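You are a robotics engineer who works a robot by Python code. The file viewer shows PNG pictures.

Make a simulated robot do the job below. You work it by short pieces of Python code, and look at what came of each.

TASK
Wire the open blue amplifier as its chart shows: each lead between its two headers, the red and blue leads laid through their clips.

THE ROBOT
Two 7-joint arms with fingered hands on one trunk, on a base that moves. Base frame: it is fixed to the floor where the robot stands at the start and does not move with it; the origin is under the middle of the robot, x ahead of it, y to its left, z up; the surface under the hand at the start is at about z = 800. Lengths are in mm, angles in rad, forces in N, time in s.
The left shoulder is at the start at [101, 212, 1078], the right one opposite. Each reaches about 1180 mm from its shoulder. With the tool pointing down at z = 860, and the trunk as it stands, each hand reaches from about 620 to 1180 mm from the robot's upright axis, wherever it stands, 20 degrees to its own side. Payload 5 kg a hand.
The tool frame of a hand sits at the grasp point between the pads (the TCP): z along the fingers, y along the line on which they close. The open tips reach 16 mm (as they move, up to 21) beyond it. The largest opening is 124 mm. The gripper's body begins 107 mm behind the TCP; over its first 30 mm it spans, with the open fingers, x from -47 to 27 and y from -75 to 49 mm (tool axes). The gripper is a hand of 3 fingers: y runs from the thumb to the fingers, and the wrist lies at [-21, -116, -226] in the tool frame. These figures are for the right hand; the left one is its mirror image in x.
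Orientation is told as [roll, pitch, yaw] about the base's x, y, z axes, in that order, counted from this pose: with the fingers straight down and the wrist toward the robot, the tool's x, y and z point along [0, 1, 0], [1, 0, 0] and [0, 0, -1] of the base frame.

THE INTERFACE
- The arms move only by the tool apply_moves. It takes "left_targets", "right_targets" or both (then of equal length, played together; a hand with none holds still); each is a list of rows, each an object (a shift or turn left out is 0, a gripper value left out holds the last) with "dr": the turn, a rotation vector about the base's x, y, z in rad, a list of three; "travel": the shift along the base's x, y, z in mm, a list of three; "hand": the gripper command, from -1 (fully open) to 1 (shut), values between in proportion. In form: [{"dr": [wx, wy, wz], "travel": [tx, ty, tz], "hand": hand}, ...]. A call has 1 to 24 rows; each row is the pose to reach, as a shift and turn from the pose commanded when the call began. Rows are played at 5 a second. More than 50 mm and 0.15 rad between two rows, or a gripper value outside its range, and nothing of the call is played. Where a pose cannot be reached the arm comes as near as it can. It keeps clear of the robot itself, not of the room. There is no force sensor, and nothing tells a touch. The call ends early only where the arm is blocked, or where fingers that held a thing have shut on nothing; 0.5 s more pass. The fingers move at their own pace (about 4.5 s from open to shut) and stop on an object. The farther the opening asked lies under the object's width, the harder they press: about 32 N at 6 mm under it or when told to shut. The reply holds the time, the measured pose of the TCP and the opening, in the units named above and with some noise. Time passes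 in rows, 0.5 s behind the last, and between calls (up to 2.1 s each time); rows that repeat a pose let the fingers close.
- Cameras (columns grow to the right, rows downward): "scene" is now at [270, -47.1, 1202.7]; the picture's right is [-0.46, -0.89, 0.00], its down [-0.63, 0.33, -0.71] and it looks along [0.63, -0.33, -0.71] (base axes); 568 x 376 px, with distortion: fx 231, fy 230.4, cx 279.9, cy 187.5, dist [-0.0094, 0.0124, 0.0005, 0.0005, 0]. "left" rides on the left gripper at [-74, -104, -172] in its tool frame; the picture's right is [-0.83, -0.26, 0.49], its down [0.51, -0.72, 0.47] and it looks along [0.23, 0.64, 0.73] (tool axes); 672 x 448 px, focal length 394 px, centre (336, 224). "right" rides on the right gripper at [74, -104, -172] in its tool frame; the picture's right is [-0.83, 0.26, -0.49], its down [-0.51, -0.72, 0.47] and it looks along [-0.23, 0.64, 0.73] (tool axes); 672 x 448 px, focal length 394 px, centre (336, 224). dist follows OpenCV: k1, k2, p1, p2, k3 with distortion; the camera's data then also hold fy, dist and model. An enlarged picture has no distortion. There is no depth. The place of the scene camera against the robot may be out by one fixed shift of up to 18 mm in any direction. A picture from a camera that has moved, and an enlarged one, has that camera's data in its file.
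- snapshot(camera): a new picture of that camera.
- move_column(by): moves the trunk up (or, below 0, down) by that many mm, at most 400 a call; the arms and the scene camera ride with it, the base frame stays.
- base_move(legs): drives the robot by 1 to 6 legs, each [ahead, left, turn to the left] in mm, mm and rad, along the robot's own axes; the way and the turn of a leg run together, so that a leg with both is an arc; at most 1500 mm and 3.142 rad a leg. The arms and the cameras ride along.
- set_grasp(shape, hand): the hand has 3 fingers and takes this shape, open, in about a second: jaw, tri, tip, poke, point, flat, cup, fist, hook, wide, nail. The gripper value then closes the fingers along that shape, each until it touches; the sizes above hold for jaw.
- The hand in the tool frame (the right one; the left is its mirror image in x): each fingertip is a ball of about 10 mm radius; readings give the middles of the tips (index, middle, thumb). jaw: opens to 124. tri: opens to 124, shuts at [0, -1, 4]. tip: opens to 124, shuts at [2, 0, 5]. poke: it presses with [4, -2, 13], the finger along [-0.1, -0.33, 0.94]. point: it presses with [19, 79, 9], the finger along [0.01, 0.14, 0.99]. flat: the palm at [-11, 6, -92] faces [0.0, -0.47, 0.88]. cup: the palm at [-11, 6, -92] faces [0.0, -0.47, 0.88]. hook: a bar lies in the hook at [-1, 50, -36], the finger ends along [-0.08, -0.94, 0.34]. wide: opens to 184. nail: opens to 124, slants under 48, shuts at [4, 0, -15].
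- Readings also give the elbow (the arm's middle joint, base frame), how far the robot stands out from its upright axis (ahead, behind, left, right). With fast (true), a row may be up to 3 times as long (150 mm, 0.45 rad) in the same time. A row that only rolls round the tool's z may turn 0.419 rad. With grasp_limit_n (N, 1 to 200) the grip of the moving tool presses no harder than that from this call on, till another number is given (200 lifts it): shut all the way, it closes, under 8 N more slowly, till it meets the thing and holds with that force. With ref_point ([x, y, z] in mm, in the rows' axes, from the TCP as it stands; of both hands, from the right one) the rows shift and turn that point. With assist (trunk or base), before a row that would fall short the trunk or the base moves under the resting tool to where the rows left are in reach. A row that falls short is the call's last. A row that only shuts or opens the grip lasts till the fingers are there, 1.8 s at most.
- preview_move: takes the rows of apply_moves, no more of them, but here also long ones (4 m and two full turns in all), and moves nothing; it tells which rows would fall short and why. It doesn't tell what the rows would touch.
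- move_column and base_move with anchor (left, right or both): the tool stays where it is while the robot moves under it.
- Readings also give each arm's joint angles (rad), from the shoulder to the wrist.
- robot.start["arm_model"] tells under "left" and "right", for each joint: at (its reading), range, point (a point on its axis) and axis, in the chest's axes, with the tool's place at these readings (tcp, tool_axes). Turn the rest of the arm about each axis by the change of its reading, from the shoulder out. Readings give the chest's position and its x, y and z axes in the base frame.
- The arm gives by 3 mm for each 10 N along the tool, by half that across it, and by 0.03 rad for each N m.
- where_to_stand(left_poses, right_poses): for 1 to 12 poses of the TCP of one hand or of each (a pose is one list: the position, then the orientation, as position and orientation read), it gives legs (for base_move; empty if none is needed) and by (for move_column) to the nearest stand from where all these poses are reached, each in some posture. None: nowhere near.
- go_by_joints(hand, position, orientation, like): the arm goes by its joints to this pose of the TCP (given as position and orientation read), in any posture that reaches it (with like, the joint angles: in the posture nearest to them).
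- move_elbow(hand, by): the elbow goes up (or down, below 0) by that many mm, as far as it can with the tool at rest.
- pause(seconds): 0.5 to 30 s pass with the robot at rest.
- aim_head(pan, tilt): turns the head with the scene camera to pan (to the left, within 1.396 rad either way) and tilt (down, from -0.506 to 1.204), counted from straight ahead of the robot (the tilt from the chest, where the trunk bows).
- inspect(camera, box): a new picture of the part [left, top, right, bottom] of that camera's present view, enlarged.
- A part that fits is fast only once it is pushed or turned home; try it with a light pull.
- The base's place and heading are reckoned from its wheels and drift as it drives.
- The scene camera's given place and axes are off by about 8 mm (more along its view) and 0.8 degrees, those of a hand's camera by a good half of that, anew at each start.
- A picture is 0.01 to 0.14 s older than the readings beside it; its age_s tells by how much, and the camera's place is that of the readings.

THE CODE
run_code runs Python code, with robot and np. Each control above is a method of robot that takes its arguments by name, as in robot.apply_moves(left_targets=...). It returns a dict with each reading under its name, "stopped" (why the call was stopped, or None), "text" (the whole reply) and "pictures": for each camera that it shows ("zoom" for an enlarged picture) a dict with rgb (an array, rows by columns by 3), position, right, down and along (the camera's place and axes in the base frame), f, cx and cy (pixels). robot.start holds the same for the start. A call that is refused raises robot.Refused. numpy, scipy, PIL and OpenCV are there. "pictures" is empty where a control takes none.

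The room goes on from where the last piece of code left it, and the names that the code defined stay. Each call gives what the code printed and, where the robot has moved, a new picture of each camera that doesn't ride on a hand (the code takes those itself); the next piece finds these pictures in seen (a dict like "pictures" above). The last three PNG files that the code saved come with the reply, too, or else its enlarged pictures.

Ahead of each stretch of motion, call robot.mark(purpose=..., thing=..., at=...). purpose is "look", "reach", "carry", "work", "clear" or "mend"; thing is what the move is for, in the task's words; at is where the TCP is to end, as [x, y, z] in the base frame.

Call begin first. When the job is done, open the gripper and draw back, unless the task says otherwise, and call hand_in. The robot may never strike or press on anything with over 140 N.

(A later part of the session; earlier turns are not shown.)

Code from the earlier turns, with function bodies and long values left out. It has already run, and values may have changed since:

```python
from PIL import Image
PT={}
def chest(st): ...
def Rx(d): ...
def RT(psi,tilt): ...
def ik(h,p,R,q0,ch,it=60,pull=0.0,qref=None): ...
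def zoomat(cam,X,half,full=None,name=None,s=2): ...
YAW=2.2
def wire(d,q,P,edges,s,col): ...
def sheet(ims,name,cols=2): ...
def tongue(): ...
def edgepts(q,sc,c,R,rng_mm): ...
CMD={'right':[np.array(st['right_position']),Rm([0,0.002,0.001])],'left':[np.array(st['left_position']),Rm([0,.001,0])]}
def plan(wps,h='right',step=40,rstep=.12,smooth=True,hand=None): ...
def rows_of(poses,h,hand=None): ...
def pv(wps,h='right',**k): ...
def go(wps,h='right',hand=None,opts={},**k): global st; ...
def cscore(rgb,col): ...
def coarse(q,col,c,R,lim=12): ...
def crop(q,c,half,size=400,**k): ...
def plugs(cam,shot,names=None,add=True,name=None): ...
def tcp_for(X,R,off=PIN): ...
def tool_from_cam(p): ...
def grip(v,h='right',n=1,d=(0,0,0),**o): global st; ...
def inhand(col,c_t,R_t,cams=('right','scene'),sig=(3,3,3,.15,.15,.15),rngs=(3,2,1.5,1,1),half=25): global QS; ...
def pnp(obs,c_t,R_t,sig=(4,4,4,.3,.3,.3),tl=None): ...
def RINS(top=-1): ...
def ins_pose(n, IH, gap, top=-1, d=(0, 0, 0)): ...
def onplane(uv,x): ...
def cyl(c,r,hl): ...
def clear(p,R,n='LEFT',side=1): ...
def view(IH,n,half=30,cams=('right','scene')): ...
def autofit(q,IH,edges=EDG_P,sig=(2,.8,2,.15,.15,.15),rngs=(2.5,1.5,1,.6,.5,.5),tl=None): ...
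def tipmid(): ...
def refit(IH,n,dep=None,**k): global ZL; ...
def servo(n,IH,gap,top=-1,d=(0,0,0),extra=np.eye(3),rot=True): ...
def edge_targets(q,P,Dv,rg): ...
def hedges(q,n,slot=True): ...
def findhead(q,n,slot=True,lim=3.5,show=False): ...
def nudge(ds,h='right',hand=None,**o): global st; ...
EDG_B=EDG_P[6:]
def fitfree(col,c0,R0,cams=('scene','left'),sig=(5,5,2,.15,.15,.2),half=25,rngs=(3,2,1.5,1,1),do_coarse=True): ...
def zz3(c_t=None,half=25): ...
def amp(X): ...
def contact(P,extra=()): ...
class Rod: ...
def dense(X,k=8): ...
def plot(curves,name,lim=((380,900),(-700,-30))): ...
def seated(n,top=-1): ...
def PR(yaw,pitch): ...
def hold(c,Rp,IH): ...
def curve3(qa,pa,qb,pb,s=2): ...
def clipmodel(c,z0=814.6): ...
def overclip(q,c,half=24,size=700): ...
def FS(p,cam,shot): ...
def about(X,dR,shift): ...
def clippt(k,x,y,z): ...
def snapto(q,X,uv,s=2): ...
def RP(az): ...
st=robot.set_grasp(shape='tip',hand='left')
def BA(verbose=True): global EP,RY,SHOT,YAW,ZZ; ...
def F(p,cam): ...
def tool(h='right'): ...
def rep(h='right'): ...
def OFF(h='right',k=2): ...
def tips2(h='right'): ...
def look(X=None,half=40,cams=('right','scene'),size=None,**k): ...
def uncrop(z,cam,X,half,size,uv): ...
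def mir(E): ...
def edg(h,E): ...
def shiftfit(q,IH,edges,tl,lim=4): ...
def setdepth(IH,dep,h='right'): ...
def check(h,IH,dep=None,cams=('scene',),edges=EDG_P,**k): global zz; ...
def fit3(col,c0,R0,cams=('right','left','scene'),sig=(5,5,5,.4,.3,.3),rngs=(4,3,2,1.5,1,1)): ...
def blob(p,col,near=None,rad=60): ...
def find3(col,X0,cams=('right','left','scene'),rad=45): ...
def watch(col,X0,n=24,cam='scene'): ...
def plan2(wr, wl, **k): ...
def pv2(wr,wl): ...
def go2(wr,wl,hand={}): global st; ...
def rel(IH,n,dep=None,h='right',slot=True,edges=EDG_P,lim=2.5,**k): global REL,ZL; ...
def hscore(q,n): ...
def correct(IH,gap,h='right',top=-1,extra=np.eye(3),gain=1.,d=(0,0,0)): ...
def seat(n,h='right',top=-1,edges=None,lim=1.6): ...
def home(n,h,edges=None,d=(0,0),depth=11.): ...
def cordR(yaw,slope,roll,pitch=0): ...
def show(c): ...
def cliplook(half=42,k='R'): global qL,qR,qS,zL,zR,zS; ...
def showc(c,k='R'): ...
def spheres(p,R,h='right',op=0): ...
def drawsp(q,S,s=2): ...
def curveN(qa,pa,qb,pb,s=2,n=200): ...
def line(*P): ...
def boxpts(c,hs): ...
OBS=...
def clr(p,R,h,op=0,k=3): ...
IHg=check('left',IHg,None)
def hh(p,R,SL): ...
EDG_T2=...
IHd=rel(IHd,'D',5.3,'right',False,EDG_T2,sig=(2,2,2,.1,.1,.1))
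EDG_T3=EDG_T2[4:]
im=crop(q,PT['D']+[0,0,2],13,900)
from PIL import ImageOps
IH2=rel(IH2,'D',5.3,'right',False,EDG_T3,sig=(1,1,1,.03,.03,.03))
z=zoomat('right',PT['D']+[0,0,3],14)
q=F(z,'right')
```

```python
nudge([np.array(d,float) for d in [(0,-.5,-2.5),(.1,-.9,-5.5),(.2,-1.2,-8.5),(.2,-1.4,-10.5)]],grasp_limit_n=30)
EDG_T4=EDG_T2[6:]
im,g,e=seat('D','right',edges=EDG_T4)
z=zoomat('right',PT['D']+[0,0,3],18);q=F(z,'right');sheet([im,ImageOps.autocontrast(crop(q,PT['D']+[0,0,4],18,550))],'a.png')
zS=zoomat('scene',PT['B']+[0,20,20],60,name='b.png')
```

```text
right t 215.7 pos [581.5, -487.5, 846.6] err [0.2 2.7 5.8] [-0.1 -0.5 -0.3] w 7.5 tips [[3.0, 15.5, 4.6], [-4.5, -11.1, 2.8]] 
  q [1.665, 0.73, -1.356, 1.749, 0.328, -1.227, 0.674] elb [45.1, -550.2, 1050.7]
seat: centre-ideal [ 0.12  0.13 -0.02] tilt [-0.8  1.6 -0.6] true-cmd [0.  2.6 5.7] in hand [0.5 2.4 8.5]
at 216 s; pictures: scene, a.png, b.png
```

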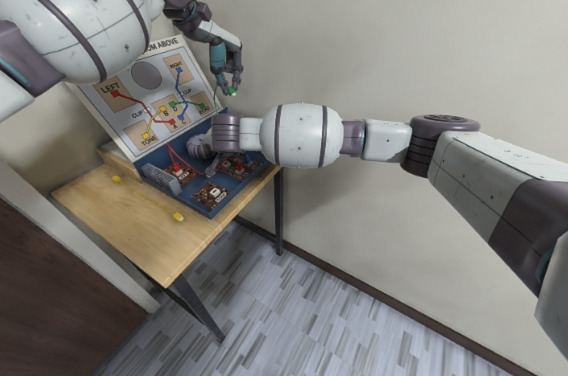

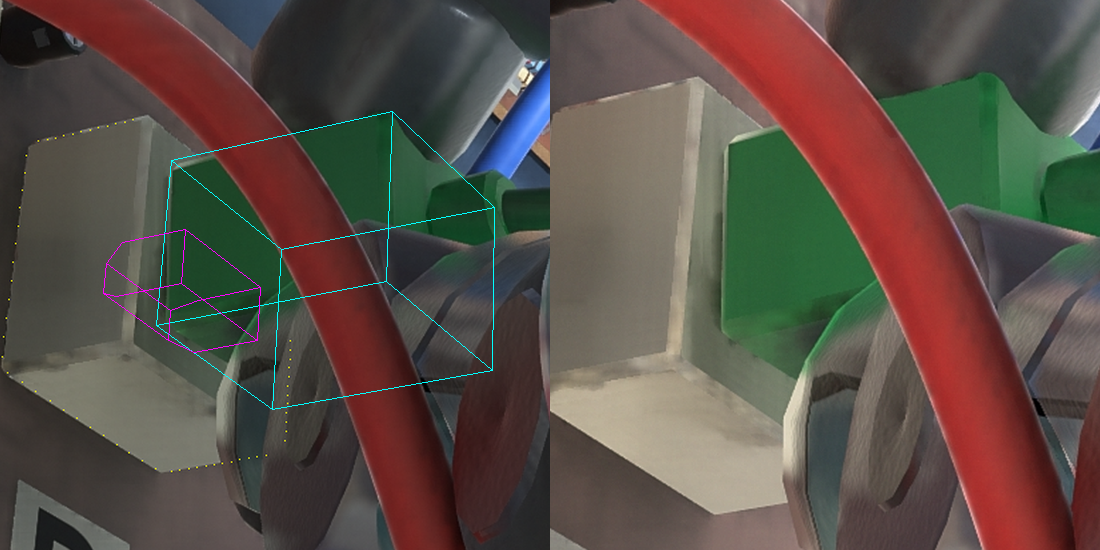

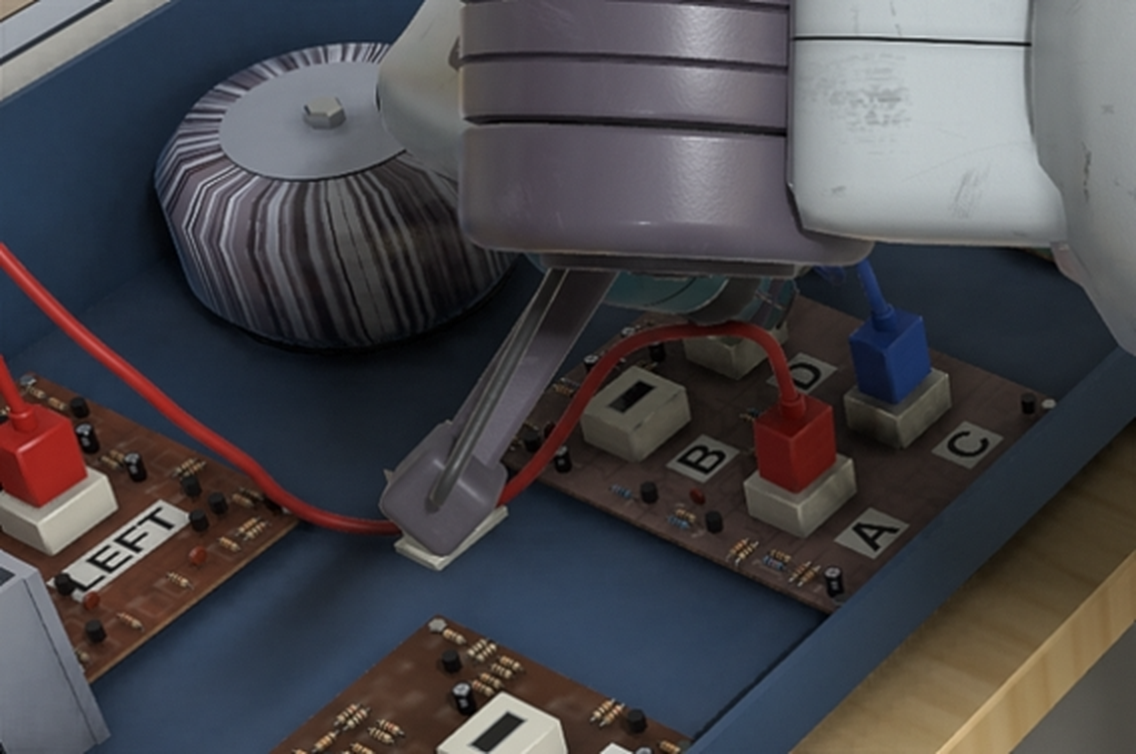

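```python
nudge([np.array(d,float) for d in [(0,1.2,4),(0,2.6,8.7)]])
im,g,e=seat('D','right',edges=EDG_T4)
z=zoomat('right',PT['D']+[0,0,3],18);q=F(z,'right');sheet([im,ImageOps.autocontrast(crop(q,PT['D']+[0,0,4],18,550))],'a.png')
```

```text
right t 216.4 pos [581.1, -488.3, 849.2] err [ 0.6  0.  -1.6] [ 0.1 -0.3 -0.2] w 7.4 tips [[3.0, 15.5, 4.6], [-2.7, -11.9, 2.5]] 
  q [1.667, 0.731, -1.353, 1.754, 0.335, -1.234, 0.67] elb [47.1, -549.3, 1051.0]
seat: centre-ideal [ 0.09  0.08 -0.17] tilt [-1.3  1.4 -0.5] true-cmd [-0.2 -0.1 -2.2] in hand [1.  2.5 9.2]
at 216 s; pictures: scene, a.png
```

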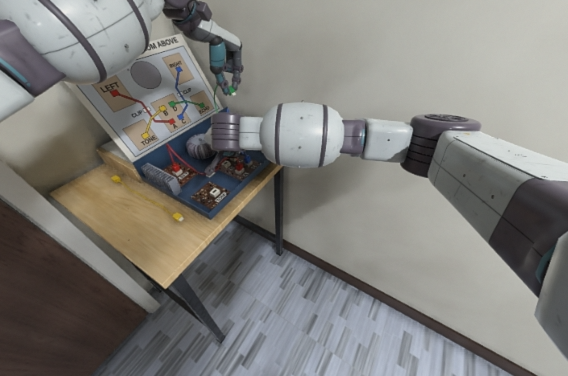

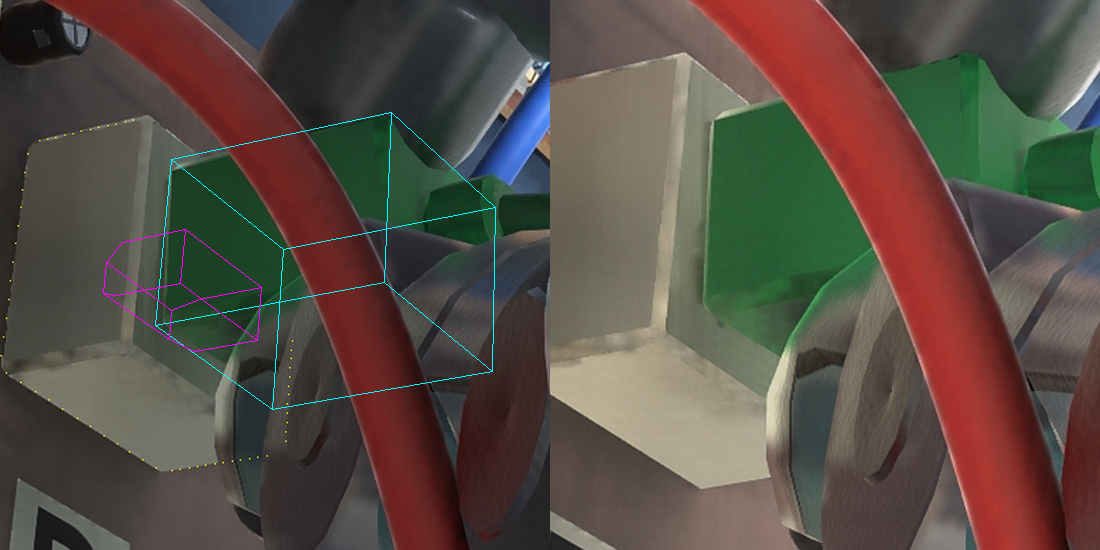

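```python
IHg=check('left',IHg,6.4,());print(IHg)
def armsph(h,p,R,q0,ch):
    q,e,m,P=ik(h,p,R,q0,ch);S=spheres(p,R,h);E,Wr=P[3],P[5]
    A=[np.r_[E+t*(Wr-E),r,20] for t,r in zip(np.linspace(0,1,11),(65,55,55,60,75,78,78,72,55,55,58))]
    return np.r_[S,A],q,e,m,P
def sim2(WR,WL,opR=0,opL=0,step=1):
    P=plan2(WR,WL);qq={h:st[h+'_joint angles'] for h in P};ch=chest(st)
    for i in range(len(P['left'])):
        o={h:armsph(h,*P[h][i],qq[h],ch) for h in P};qq={h:o[h][1] for h in P};a,b=o['right'][0],o['left'][0]
        D=(np.linalg.norm(a[:,None,:3]-b[None,:,:3],axis=2)-a[:,3:4]-b[:,3]).min()
        if i%step==0 or i==len(P['left'])-1: print(i,P['right'][i][0].round(),clr(*P['right'][i],'right',opR,1),P['left'][i][0].round(),clr(*P['left'][i],'left',opL,1),'arms',D.round(),'ymin',(a[:,1]-a[:,3]).min().round(),'m',round(o['right'][3],2),round(o['left'][3],2),'e',round(max(o['right'][2],o['left'][2]),3))
OBS['gh']=(line(PT['D']+[0,0,25],(588,-496,900),(620,-505,980),(645,-510,1040),(620,-512,1075)),2)
OBS['pD']=(boxpts(PT['D']+[0,0,10],(7,9,10)),0)
pr,Rr=CMD['right'];pl,Rl=CMD['left'];pE,RE=ins_pose('ECHO',IHg,20);print(pE)
RP2=RT(5,-18)
WR=[(pr+[2,4,30],None,14),(pr+[-4,34,82],None,24),(np.array([420,-475,985.]),RT(-3,-27),40),(np.array([250,-555,1040.]),RP2,40),(np.array([235,-560,1045.]),RP2,30),(np.array([235,-560,1045.]),RP2,16)]
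WL=[(pl,None),(pl,None),(pl+[0,-25,-25],RT(YAW-90,8)),(np.array([545,-590,975.]),RT(YAW-90,32)),(pE+[0,0,40],RE),(pE,RE)]
sim2(WR,WL,2,0);pv2(WR,WL)
```

```text
autofit med 0.04 in hand [ 0.11 -1.83  7.59] rot [-0.2 -3.5  0.1] vs upright [-1.  55.9 -1.2]
free depth 5.348920322990014 tips 1.752122240130806
(array([ 0.436, -1.348,  8.463]), array([[-0.83 , -0.023, -0.558],
       [-0.018,  1.   , -0.014],
       [ 0.558, -0.001, -0.83 ]]))
[ 521.125 -614.342  873.109]
0 [ 581. -487.  856.] [(-7, 'redA', 10)] [ 570. -512. 1066.] [(33, 'gh', 6)] arms 79.0 ymin -615.0 m 0.75 0.5 e 0.0
1 [ 582. -486.  867.] [(0, 'redA', 9)] [ 570. -512. 1066.] [(33, 'gh', 6)] arms 70.0 ymin -616.0 m 0.75 0.5 e 0.0
2 [ 582. -482.  882.] [(7, 'gh', 6)] [ 570. -512. 1066.] [(33, 'gh', 6)] arms 60.0 ymin -617.0 m 0.73 0.5 e 0.001
3 [ 581. -472.  901.] [(12, 'redA', 9)] [ 570. -512. 1066.] [(33, 'gh', 6)] arms 53.0 ymin -618.0 m 0.7 0.5 e 0.0
4 [ 578. -461.  921.] [(17, 'redA', 8)] [ 570. -512. 1066.] [(33, 'gh', 6)] arms 50.0 ymin -618.0 m 0.66 0.5 e 0.0
5 [ 563. -456.  936.] [(28, 'redA', 8)] [ 570. -514. 1064.] [(32, 'gh', 6)] arms 45.0 ymin -623.0 m 0.63 0.49 e 0.0
6 [ 528. -460.  949.] [(48, 'redA', 0)] [ 570. -520. 1058.] [(31, 'gh', 6)] arms 36.0 ymin -636.0 m 0.56 0.49 e 0.001
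7 [ 491. -465.  961.] [(68, 'redA', 0)] [ 570. -526. 1052.] [(32, 'gh', 6)] arms 44.0 ymin -648.0 m 0.48 0.48 e 0.001
8 [ 454. -470.  974.] [(97, 'redA', 0)] [ 570. -532. 1046.] [(33, 'gh', 6)] arms 61.0 ymin -657.0 m 0.42 0.47 e 0.001
9 [ 421. -477.  985.] [(125, 'redA', 1)] [ 569. -538. 1040.] [(38, 'gh', 6)] arms 74.0 ymin -663.0 m 0.37 0.46 e 0.0
10 [ 385. -491.  996.] [(159, 'redA', 1)] [ 565. -548. 1028.] [(49, 'gh', 6)] arms 64.0 ymin -666.0 m 0.32 0.44 e 0.0
11 [ 351. -508. 1007.] [(187, 'wall', 0)] [ 560. -559. 1014.] [(63, 'gh', 10)] arms 47.0 ymin -665.0 m 0.29 0.42 e 0.0
12 [ 319. -522. 1018.] [(213, 'wall', 0)] [ 555. -568. 1002.] [(68, 'gh', 8)] arms 39.0 ymin -659.0 m 0.28 0.4 e 0.0
13 [ 285. -539. 1029.] [(244, 'wall', 0)] [ 550. -579.  988.] [(75, 'gh', 8)] arms 48.0 ymin -648.0 m 0.27 0.37 e 0.0
14 [ 256. -552. 1038.] [(271, 'wall', 0)] [ 545. -589.  974.] [(83, 'gh', 8)] arms 66.0 ymin -635.0 m 0.28 0.34 e 0.0
15 [ 246. -556. 1041.] [(281, 'wall', 0)] [ 538. -597.  958.] [(90, 'gh', 8)] arms 60.0 ymin -631.0 m 0.28 0.31 e 0.001
16 [ 242. -558. 1043.] [(284, 'wall', 0)] [ 532. -603.  942.] [(95, 'gh', 8)] arms 40.0 ymin -629.0 m 0.27 0.28 e 0.0
17 [ 238. -559. 1044.] [(288, 'wall', 0)] [ 526. -610.  925.] [(90, 'bluC', 8)] arms 19.0 ymin -627.0 m 0.27 0.24 e 0.0
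18 [ 235. -560. 1045.] [(291, 'wall', 0)] [ 522. -614.  908.] [(73, 'wall', 1)] arms 12.0 ymin -625.0 m 0.27 0.21 e 0.0
19 [ 235. -560. 1045.] [(291, 'wall', 0)] [ 521. -614.  892.] [(58, 'wall', 1)] arms 19.0 ymin -625.0 m 0.27 0.2 e 0.001
20 [ 235. -560. 1045.] [(291, 'wall', 0)] [ 521. -614.  879.] [(46, 'wall', 1)] arms 26.0 ymin -625.0 m 0.27 0.2 e 0.001
21 [ 235. -560. 1045.] [(291, 'wall', 0)] [ 521. -614.  873.] [(41, 'wall', 1)] arms 29.0 ymin -625.0 m 0.27 0.2 e 0.0
22 every row is in reach
left fingertips at the last pose, as now bent (base frame): [[524.0, -629.0, 869.0], [469.0, -613.0, 923.0], [522.0, -597.0, 870.0]]
right fingertips at the last pose, as now bent (base frame): [[250.0, -556.0, 1039.0], [231.0, -549.0, 1116.0], [223.0, -563.0, 1042.0]]
at 216 s; pictures: scene, d.png
```

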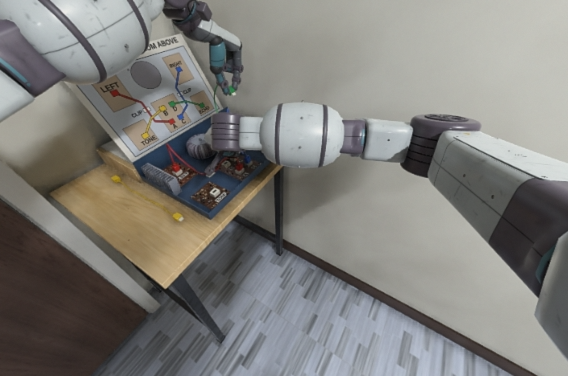

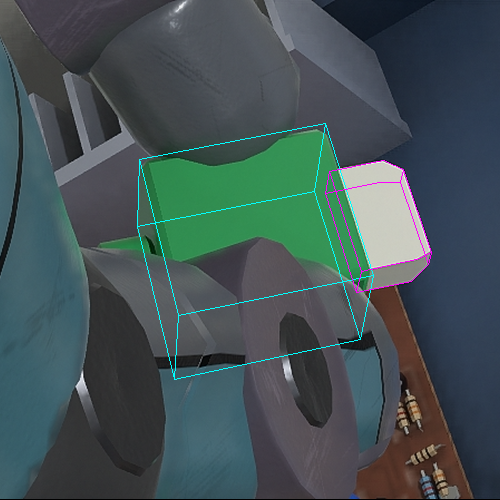

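```python
robot.mark(purpose='clear',thing='green lead plug in header D',at=[200,-600,1060])
grip(.66,'right',1,np.array((0,0,-2.)),grasp_limit_n=200)
pr,Rr=CMD['right']
pE=pE-OFF('left')*.5
WR=[(pr+[2,4,30],None,12),(pr+[-4,34,82],None,24),(np.array([400,-480,990.]),RT(-3,-27),40),(np.array([212,-592,1055.]),RP2,40),(np.array([200,-600,1060.]),RP2,30),(np.array([200,-600,1060.]),RP2,16)]
WL=[(pl,None),(pl,None),(pl+[4,-20,-20],RT(YAW-90,5)),(np.array([548,-585,975.]),RT(YAW-90,28)),(pE+[0,0,36],RE),(pE,RE)]
sim2(WR,WL,2,0,3);pv2(WR,WL)
```

```text
right t 217.1 pos [581.1, -487.9, 849.2] err [0.7 0.4 0.4] [ 0.  -0.2 -0.2] w 17.2 tips [[2.0, 19.2, 4.9], [0.3, -19.0, 3.9]] 
  q [1.667, 0.73, -1.353, 1.752, 0.335, -1.234, 0.667] elb [47.1, -549.3, 1051.0]
0 [ 581. -487.  853.] [(-9, 'redA', 10)] [ 570. -512. 1066.] [(33, 'gh', 6)] arms 82.0 ymin -616.0 m 0.76 0.5 e 0.0
3 [ 582. -477.  891.] [(8, 'redA', 9)] [ 570. -512. 1066.] [(33, 'gh', 6)] arms 57.0 ymin -618.0 m 0.71 0.5 e 0.001
6 [ 540. -459.  943.] [(42, 'redA', 8)] [ 571. -516. 1062.] [(31, 'gh', 6)] arms 39.0 ymin -633.0 m 0.58 0.49 e 0.0
9 [ 433. -475.  979.] [(114, 'redA', 1)] [ 573. -528. 1050.] [(29, 'gh', 6)] arms 79.0 ymin -662.0 m 0.38 0.47 e 0.0
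12 [ 332. -521. 1014.] [(203, 'wall', 0)] [ 565. -551. 1020.] [(53, 'gh', 6)] arms 83.0 ymin -664.0 m 0.28 0.44 e 0.0
15 [ 238. -577. 1046.] [(290, 'wall', 0)] [ 552. -578.  985.] [(72, 'gh', 8)] arms 113.0 ymin -629.0 m 0.29 0.38 e 0.0
18 [ 206. -596. 1058.] [(322, 'wall', 1)] [ 533. -601.  940.] [(92, 'bluC', 8)] arms 95.0 ymin -631.0 m 0.32 0.3 e 0.0
21 [ 200. -600. 1060.] [(327, 'wall', 1)] [ 521. -614.  894.] [(59, 'wall', 1)] arms 70.0 ymin -632.0 m 0.32 0.21 e 0.0
23 [ 200. -600. 1060.] [(327, 'wall', 1)] [ 521. -614.  873.] [(41, 'wall', 1)] arms 80.0 ymin -632.0 m 0.32 0.2 e 0.0
24 every row is in reach
left fingertips at the last pose, as now bent (base frame): [[524.0, -629.0, 869.0], [468.0, -613.0, 923.0], [521.0, -598.0, 870.0]]
right fingertips at the last pose, as now bent (base frame): [[222.0, -596.0, 1054.0], [195.0, -592.0, 1120.0], [176.0, -601.0, 1056.0]]
at 217 s; pictures: scene
```

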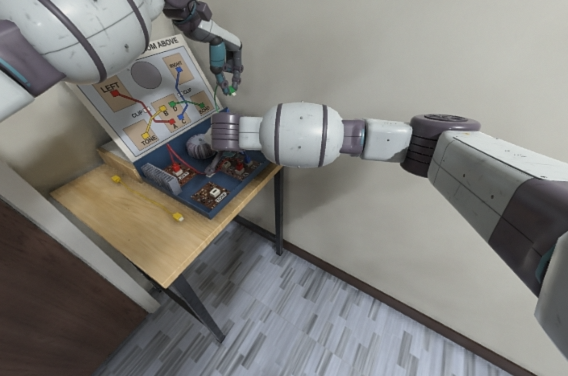

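```python
robot.mark(purpose='carry',thing='green lead plug to header ECHO',at=list(map(float,pE)))
go2(WR,WL)
IHg=rel(IHg,'ECHO',6.4,'left')
zR=zoomat('right',np.array([560,-520,880.]),150,name='b.png')
```

```text
right t 222.8 pos [200.3, -599.5, 1059.7] err [0.3 1.1 0.3] [ 0.  -0.1 -0. ] w 22.8 tips [[1.8, 20.1, 4.9], [0.0, -22.4, 3.5]] 
  q [1.778, 1.669, -1.084, 2.19, 1.44, -1.03, -0.094] elb [-359.6, -541.2, 1222.0]
left t 222.8 pos [520.8, -615.3, 874.2] err [0.3 0.7 1.7] [-0.1 -0.2 -0.1] w 13.4 tips [[-3.2, 15.4, 5.3], [-1.4, -17.7, 3.0]] 
  q [1.819, -0.175, -1.616, 1.133, 0.195, -1.117, 0.305] elb [415.7, -71.2, 1071.8]
autofit med 0.06 in hand [ 0.75 -1.84  7.26] rot [-1.   0.9 -1.4] vs upright [ 1.4 -1.   0.9]
free depth 5.29
tip-slot [ 0.39  0.85 22.12] cam shift [0.2 0.2 0.3] true-cmd [0.2 0.6 1.2]
at 223 s; pictures: scene, a.png, b.png
```

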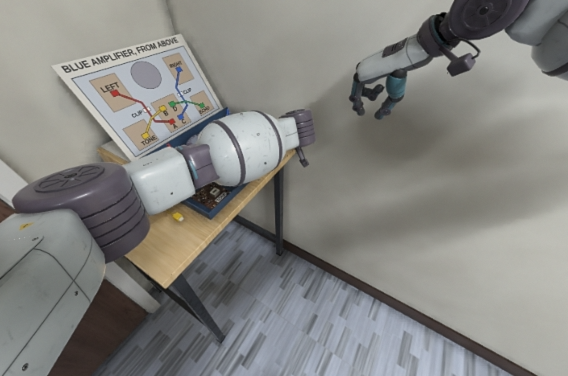

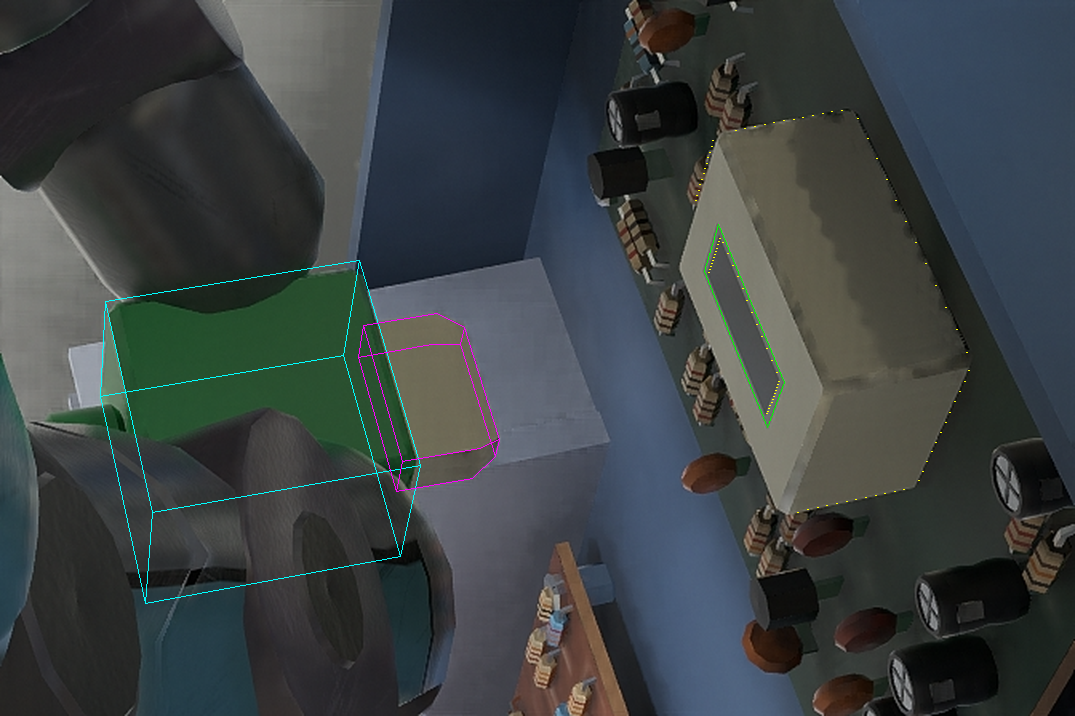

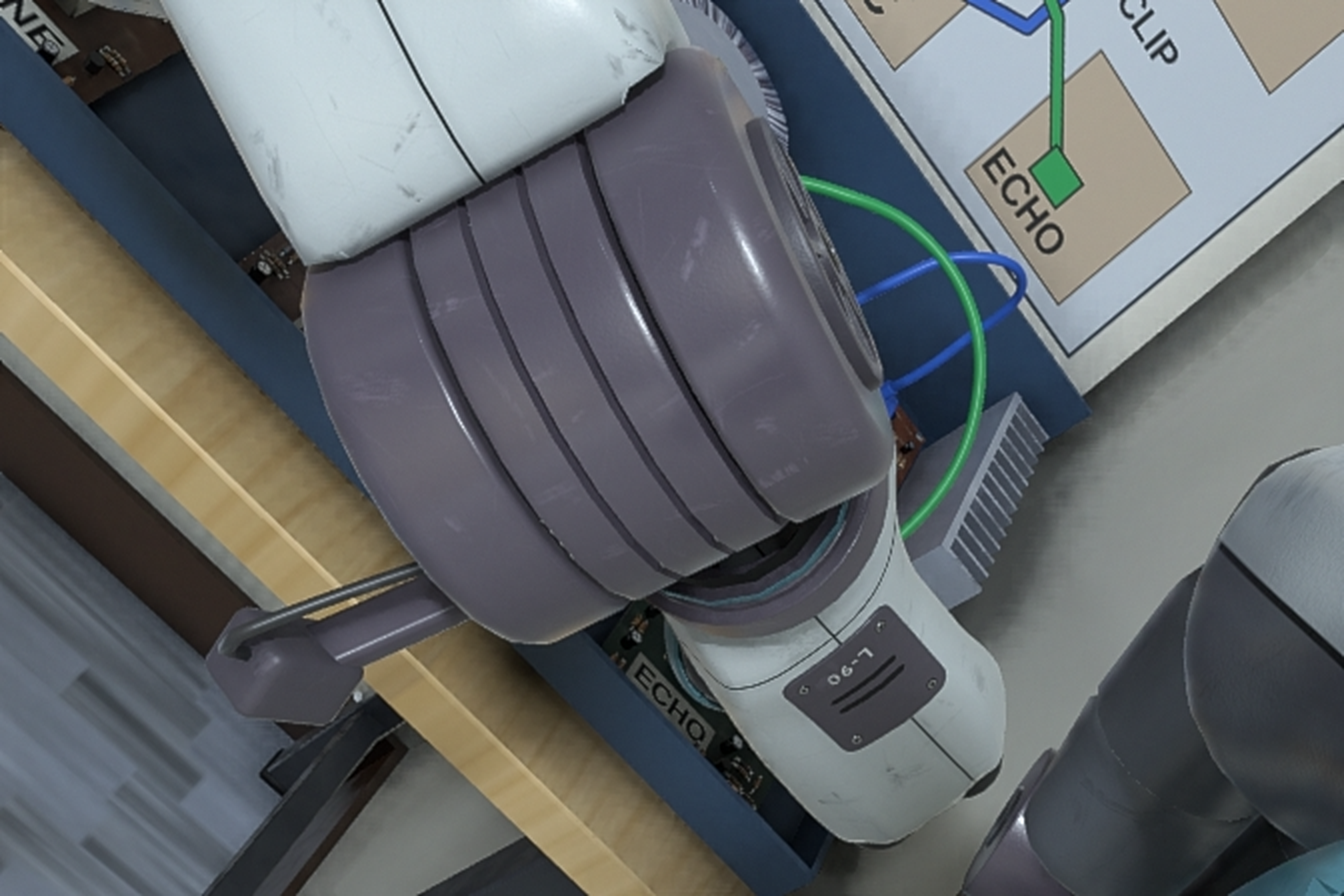

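```python
p1,R1=correct(IHg,2.5,'left',gain=.6)
go([(p1,R1,8)],'left',smooth=False)
IHg=rel(IHg,'ECHO',6.4,'left',False)
```

```text
left t 223.9 pos [521.7, -615.6, 854.7] err [ 1.3 -0.6  0.8] [ 0.3 -0.1 -0.1] w 13.9 tips [[-3.2, 15.4, 5.3], [-1.8, -17.3, 3.3]] 
  q [1.792, -0.176, -1.62, 1.11, 0.175, -1.086, 0.318] elb [415.0, -70.3, 1061.7]
autofit med 0.06 in hand [ 0.53 -1.74  7.36] rot [-0.1  0.2  0.6] vs upright [ 0.4 -0.5  0.5]
free depth 5.35
tip-slot [ 0.62 -0.86  0.9 ] cam shift [ 0.2 -0.2  1.2] true-cmd [ 0.9 -0.2 -0.2]
at 224 s; pictures: scene, a.png
```

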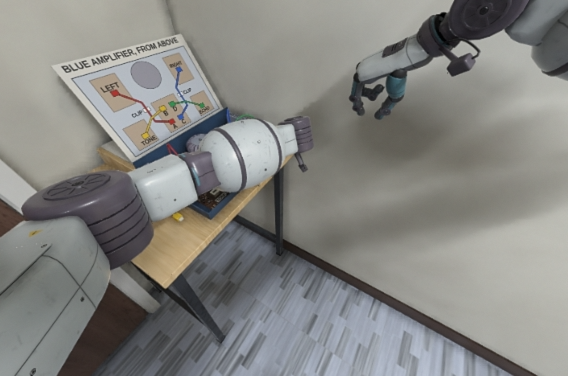

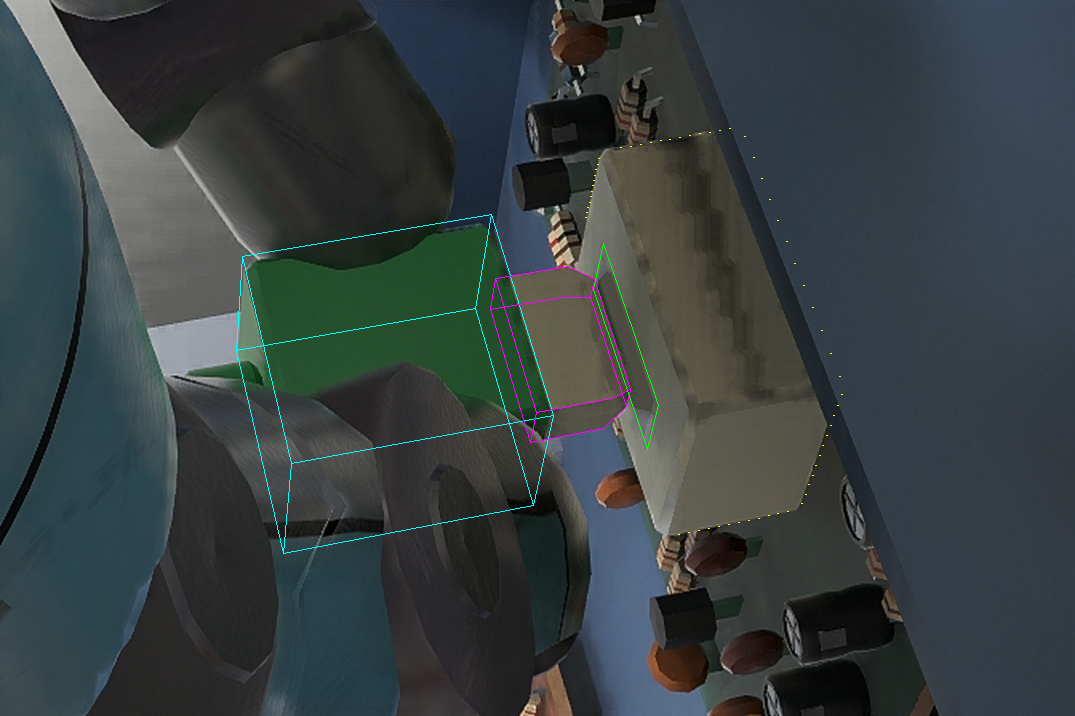

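```python
robot.mark(purpose='work',thing='green lead plug into header ECHO',at=list(map(float,CMD['left'][0]-[0,0,9])))
nudge([np.array([-REL[0],-REL[1],z]) for z in (-.3,-2.4,-4.4)],'left')
IH2=rel(IHg,'ECHO',6.4,'left',False,EDG_B,sig=(1,1,1,.03,.03,.03))
z=zoomat('left',PT['ECHO']+[0,0,3],14);q=F(z,'left');ImageOps.autocontrast(crop(q,PT['ECHO']+[0,0,2],13,700)).save('b.png')
```

```text
left t 225.1 pos [518.9, -614.3, 851.2] err [-1.1 -0.4  2. ] [ 0.3 -0.1 -0.1] w 13.8 tips [[-3.2, 15.4, 5.3], [-0.6, -16.7, 2.9]] 
  q [1.787, -0.176, -1.621, 1.112, 0.168, -1.087, 0.321] elb [414.1, -69.4, 1059.4]
autofit med 0.19 in hand [ 0.19 -1.07  8.46] rot [ 0.5  0.2 -3.2] vs upright [ 3.5 -0.6 -0. ]
free depth 6.45
tip-slot [-2.52  0.05 -3.49] cam shift [0.7 0.6 1.4] true-cmd [-1.4 -1.   0.4]
at 226 s; pictures: scene, a.png, b.png
```

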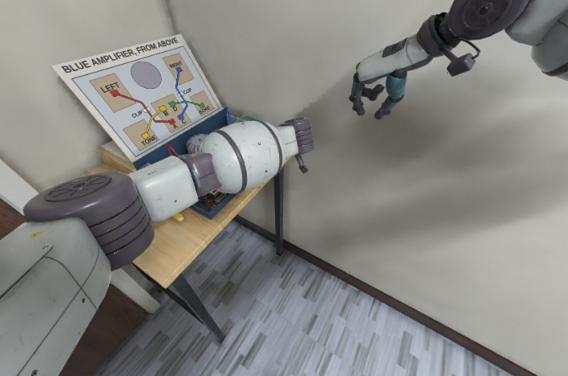

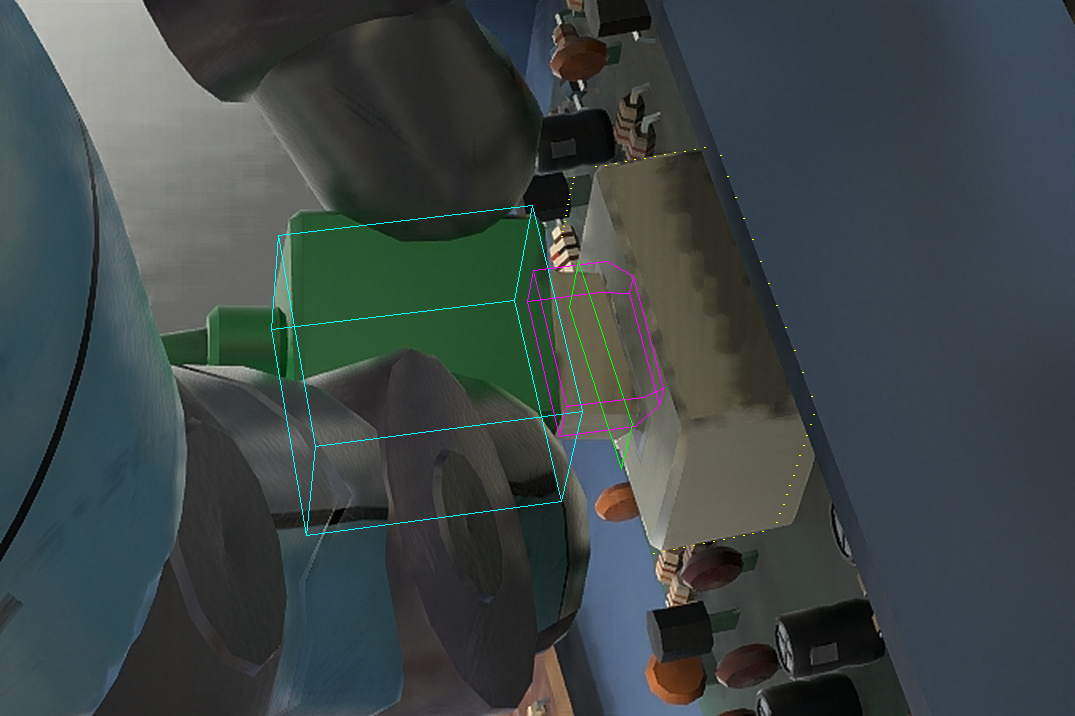

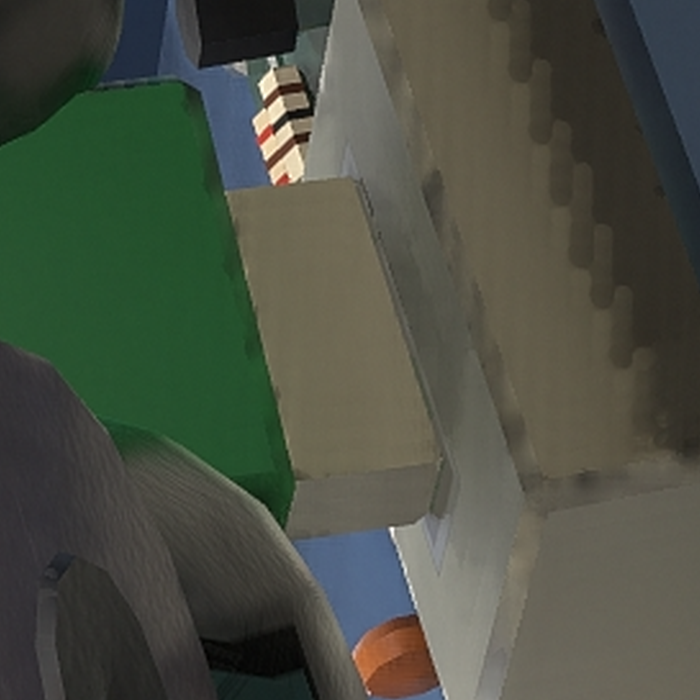

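```python
zE=zoomat('left',PT['ECHO']+[0,0,9],22);tE=tool('left');im=Image.fromarray(zE['rgb']).resize((1344,896),Image.LANCZOS);ImageOps.autocontrast(im,cutoff=.5,preserve_tone=True).save('a.png');print(st['left_fingertips'])
```

```text
[[-3.2, 15.4, 5.3], [11.5, -1.5, -70.7], [-0.6, -16.7, 2.9]]
at 226 s; pictures: a.png
```

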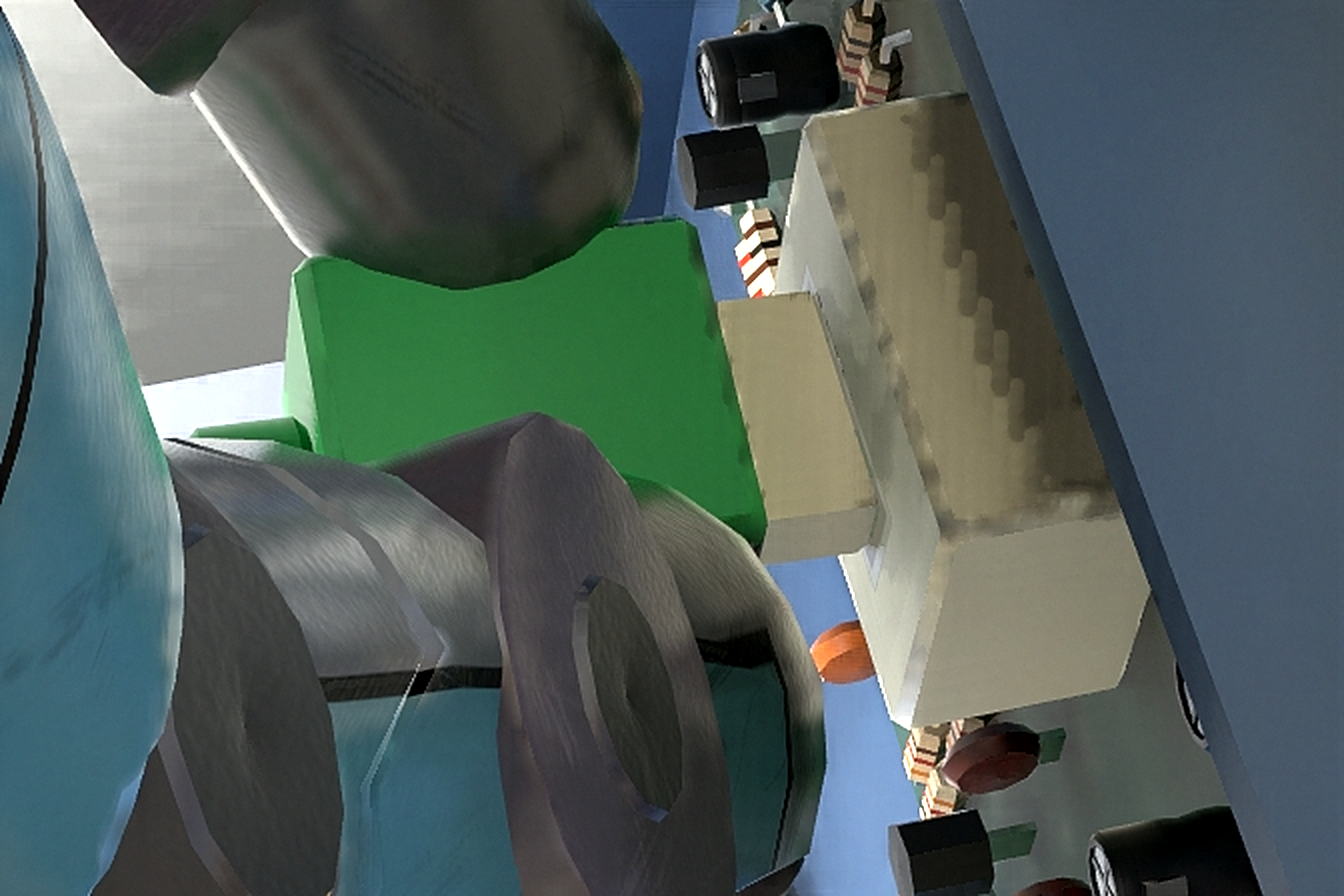

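```python
_hedges=hedges
def hedges(q,n,slot=True):
    P,D=_hedges(q,n,slot);o=q['position'];xw=472-(P[:,1]+470)*np.tan(np.radians(YAW));t=(xw-o[0])/(P[:,0]-o[0]);zw=o[2]+t*(P[:,2]-o[2]);k=(zw>837.5)|(t<0)
    return P[k],D[k]
EDG_B2=EDG_B+[((15.5,-6,2.3),(11.5,-6,2.3)),((15.5,6,2.3),(11.5,6,2.3)),((15,6,-2.3),(12.5,6,-2.3))]
for i in range(2):
    IH2=rel(IHg,'ECHO',6.4,'left',False,EDG_B2,sig=(2,2,2,.1,.1,.1))
z=zoomat('left',PT['ECHO']+[0,0,3],14);q=F(z,'left');ImageOps.autocontrast(crop(q,PT['ECHO']+[0,0,2],10,900),preserve_tone=True).save('b.png')
```

```text
autofit med 0.09 in hand [ 0.91 -1.51  7.73] rot [ 0.3 -6.8 -5.4] vs upright [5.5 6.5 0.3]
free depth 5.89
tip-slot [-3.61  1.52 -1.62] cam shift [0.2 0.2 0.3] true-cmd [-0.6 -0.4  1.2]
autofit med 0.09 in hand [ 0.87 -1.57  7.54] rot [ 0.2 -7.1 -5.8] vs upright [5.9 6.8 0.5]
free depth 5.69
tip-slot [-3.72  1.6  -1.57] cam shift [0.2 0.2 0.3] true-cmd [-0.6 -0.4  1.2]
at 226 s; pictures: a.png, b.png
```

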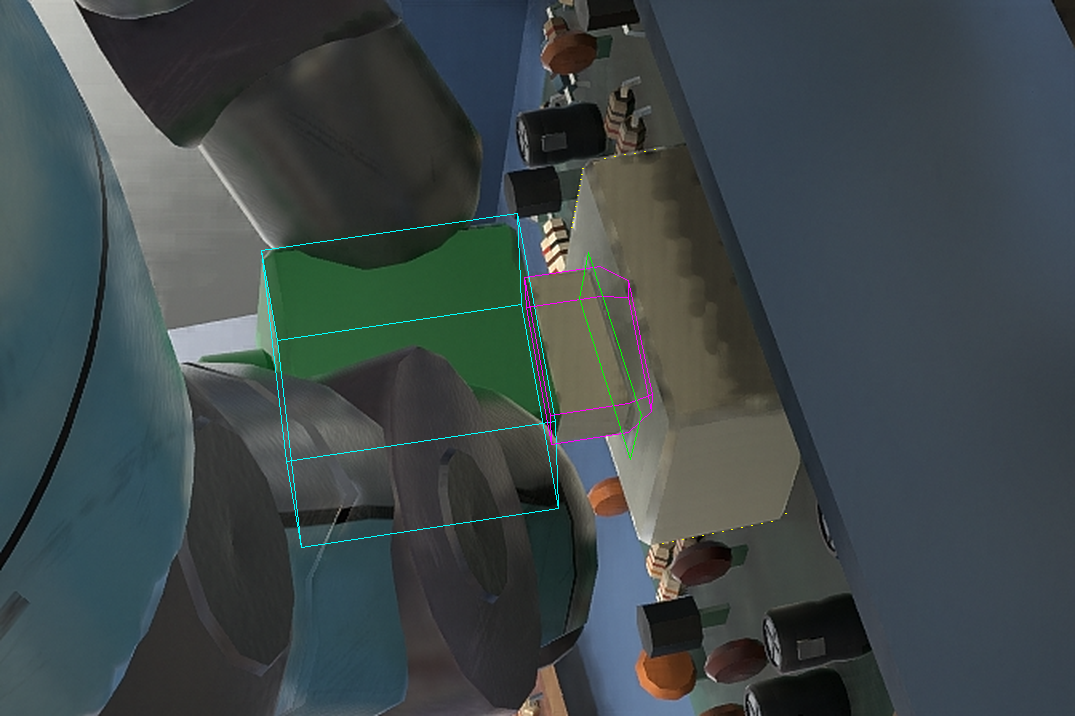

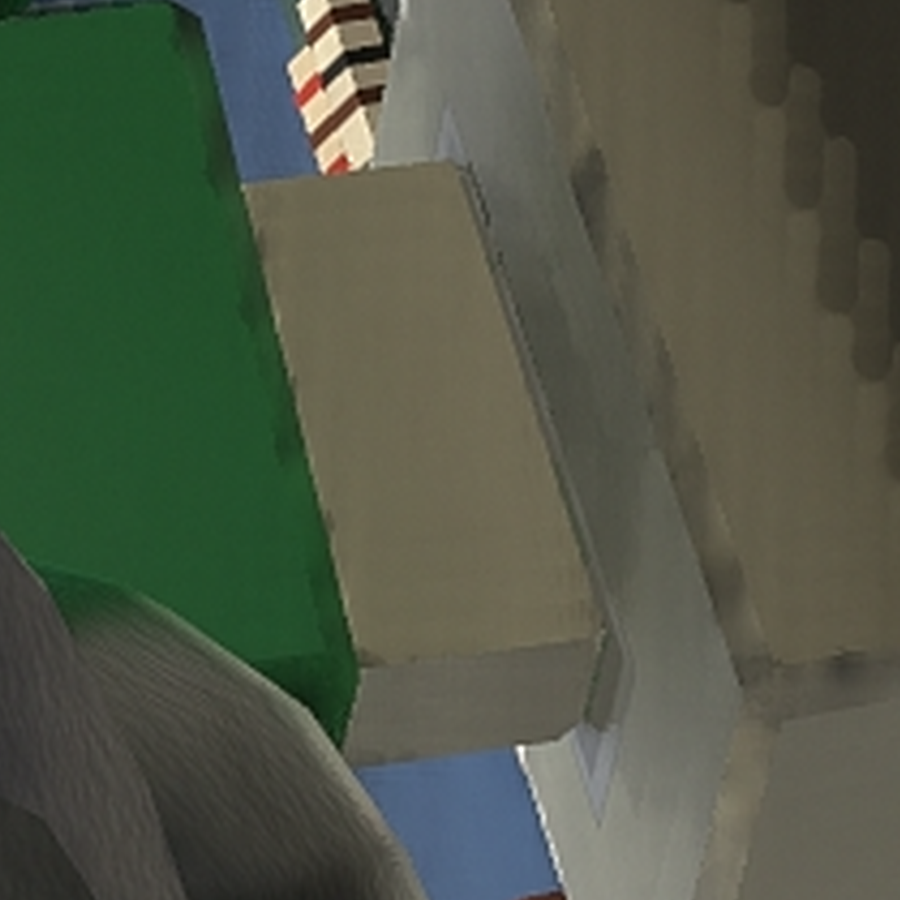

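```python
p0,R0=CMD['left'];dR=Rx(-4);X=PT['ECHO'];p1=X+dR@(p0-X)
go([(p1+[.3,0,-1],dR@R0,2),(p1+[.6,0,-6.5],None,3)],'left',smooth=False)
z=zoomat('left',PT['ECHO']+[0,0,9],22);im=Image.fromarray(z['rgb']).resize((1008,672),Image.LANCZOS);ImageOps.autocontrast(im,cutoff=.5,preserve_tone=True).save('b.png')
im,g,e=seat('ECHO','left');sheet([im],'a.png')
```

```text
left t 226.7 pos [518.7, -612.2, 847.9] err [-1.2  0.7  5.1] [ 0.3 -0.2 -0.1] w 11.3 tips [[-3.2, 15.4, 5.3], [0.2, -16.5, 3.2]] 
  q [1.763, -0.154, -1.618, 1.145, 0.089, -1.072, 0.398] elb [416.1, -60.0, 1044.4]
seat: centre-ideal [-0.02 -0.03  0.7 ] tilt [-0.8  0.5 -0. ] true-cmd [-1.7 -0.1  4.8] in hand [ 0.2 -0.4 11.4]
at 227 s; pictures: scene, b.png, a.png
```

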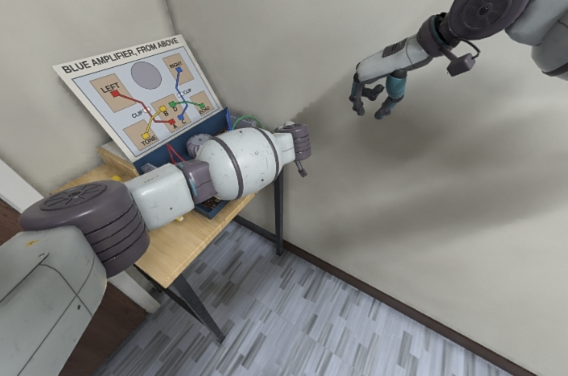

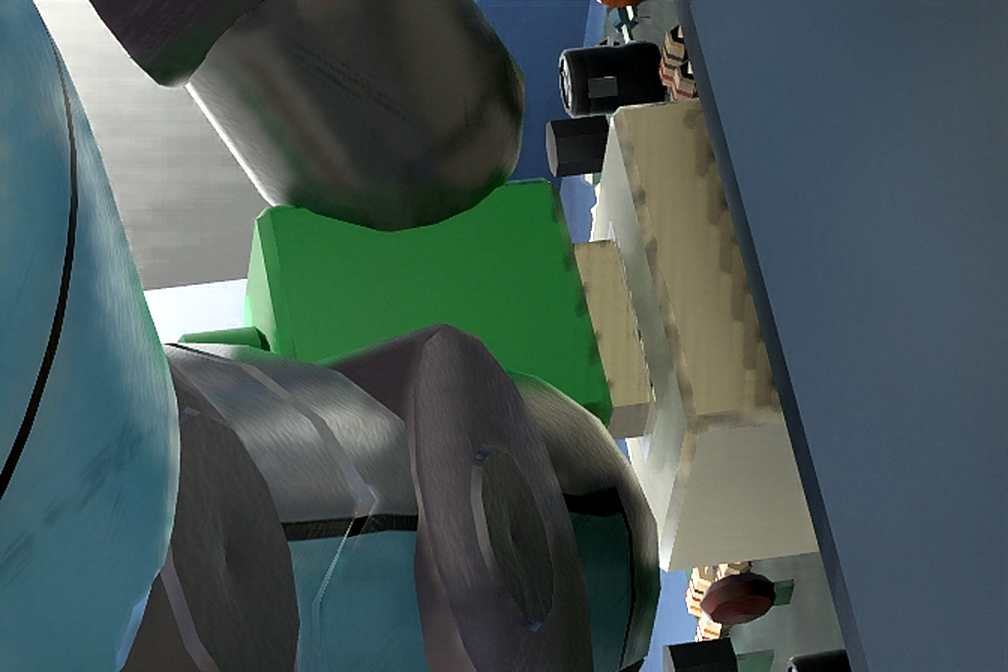

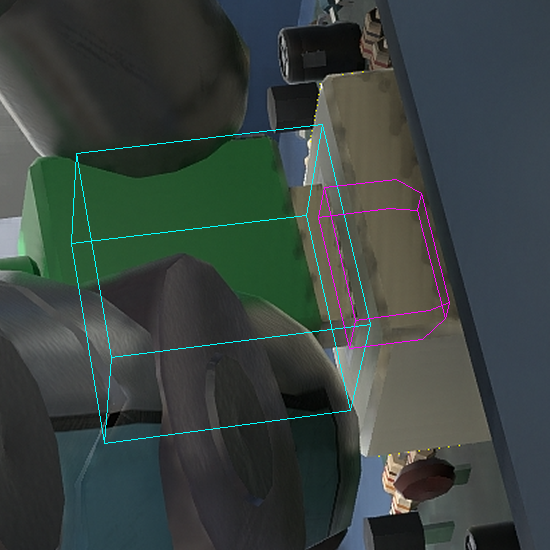

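```python
nudge([np.array(d,float) for d in [(.8,0,-2.5),(1.1,0,-5)]],'left')
z=zoomat('left',PT['ECHO']+[0,0,9],22);im=Image.fromarray(z['rgb']).resize((1008,672),Image.LANCZOS);ImageOps.autocontrast(im,cutoff=.5,preserve_tone=True).save('b.png')
im,g,e=seat('ECHO','left');sheet([im],'a.png')
```

```text
left t 227.4 pos [518.2, -614.0, 844.0] err [-2.5 -0.4  5.9] [ 0.4 -0.1 -0.2] w 11.3 tips [[-3.2, 15.4, 5.3], [0.2, -16.5, 3.2]] 
  q [1.766, -0.155, -1.632, 1.138, 0.093, -1.065, 0.41] elb [416.7, -60.7, 1047.4]
seat: centre-ideal [-0.03 -0.1  -0.22] tilt [-0.3  0.4  0.3] true-cmd [-2.3 -0.2  5.9] in hand [ 2.3 -0.1  9.3]
at 227 s; pictures: scene, b.png, a.png
```

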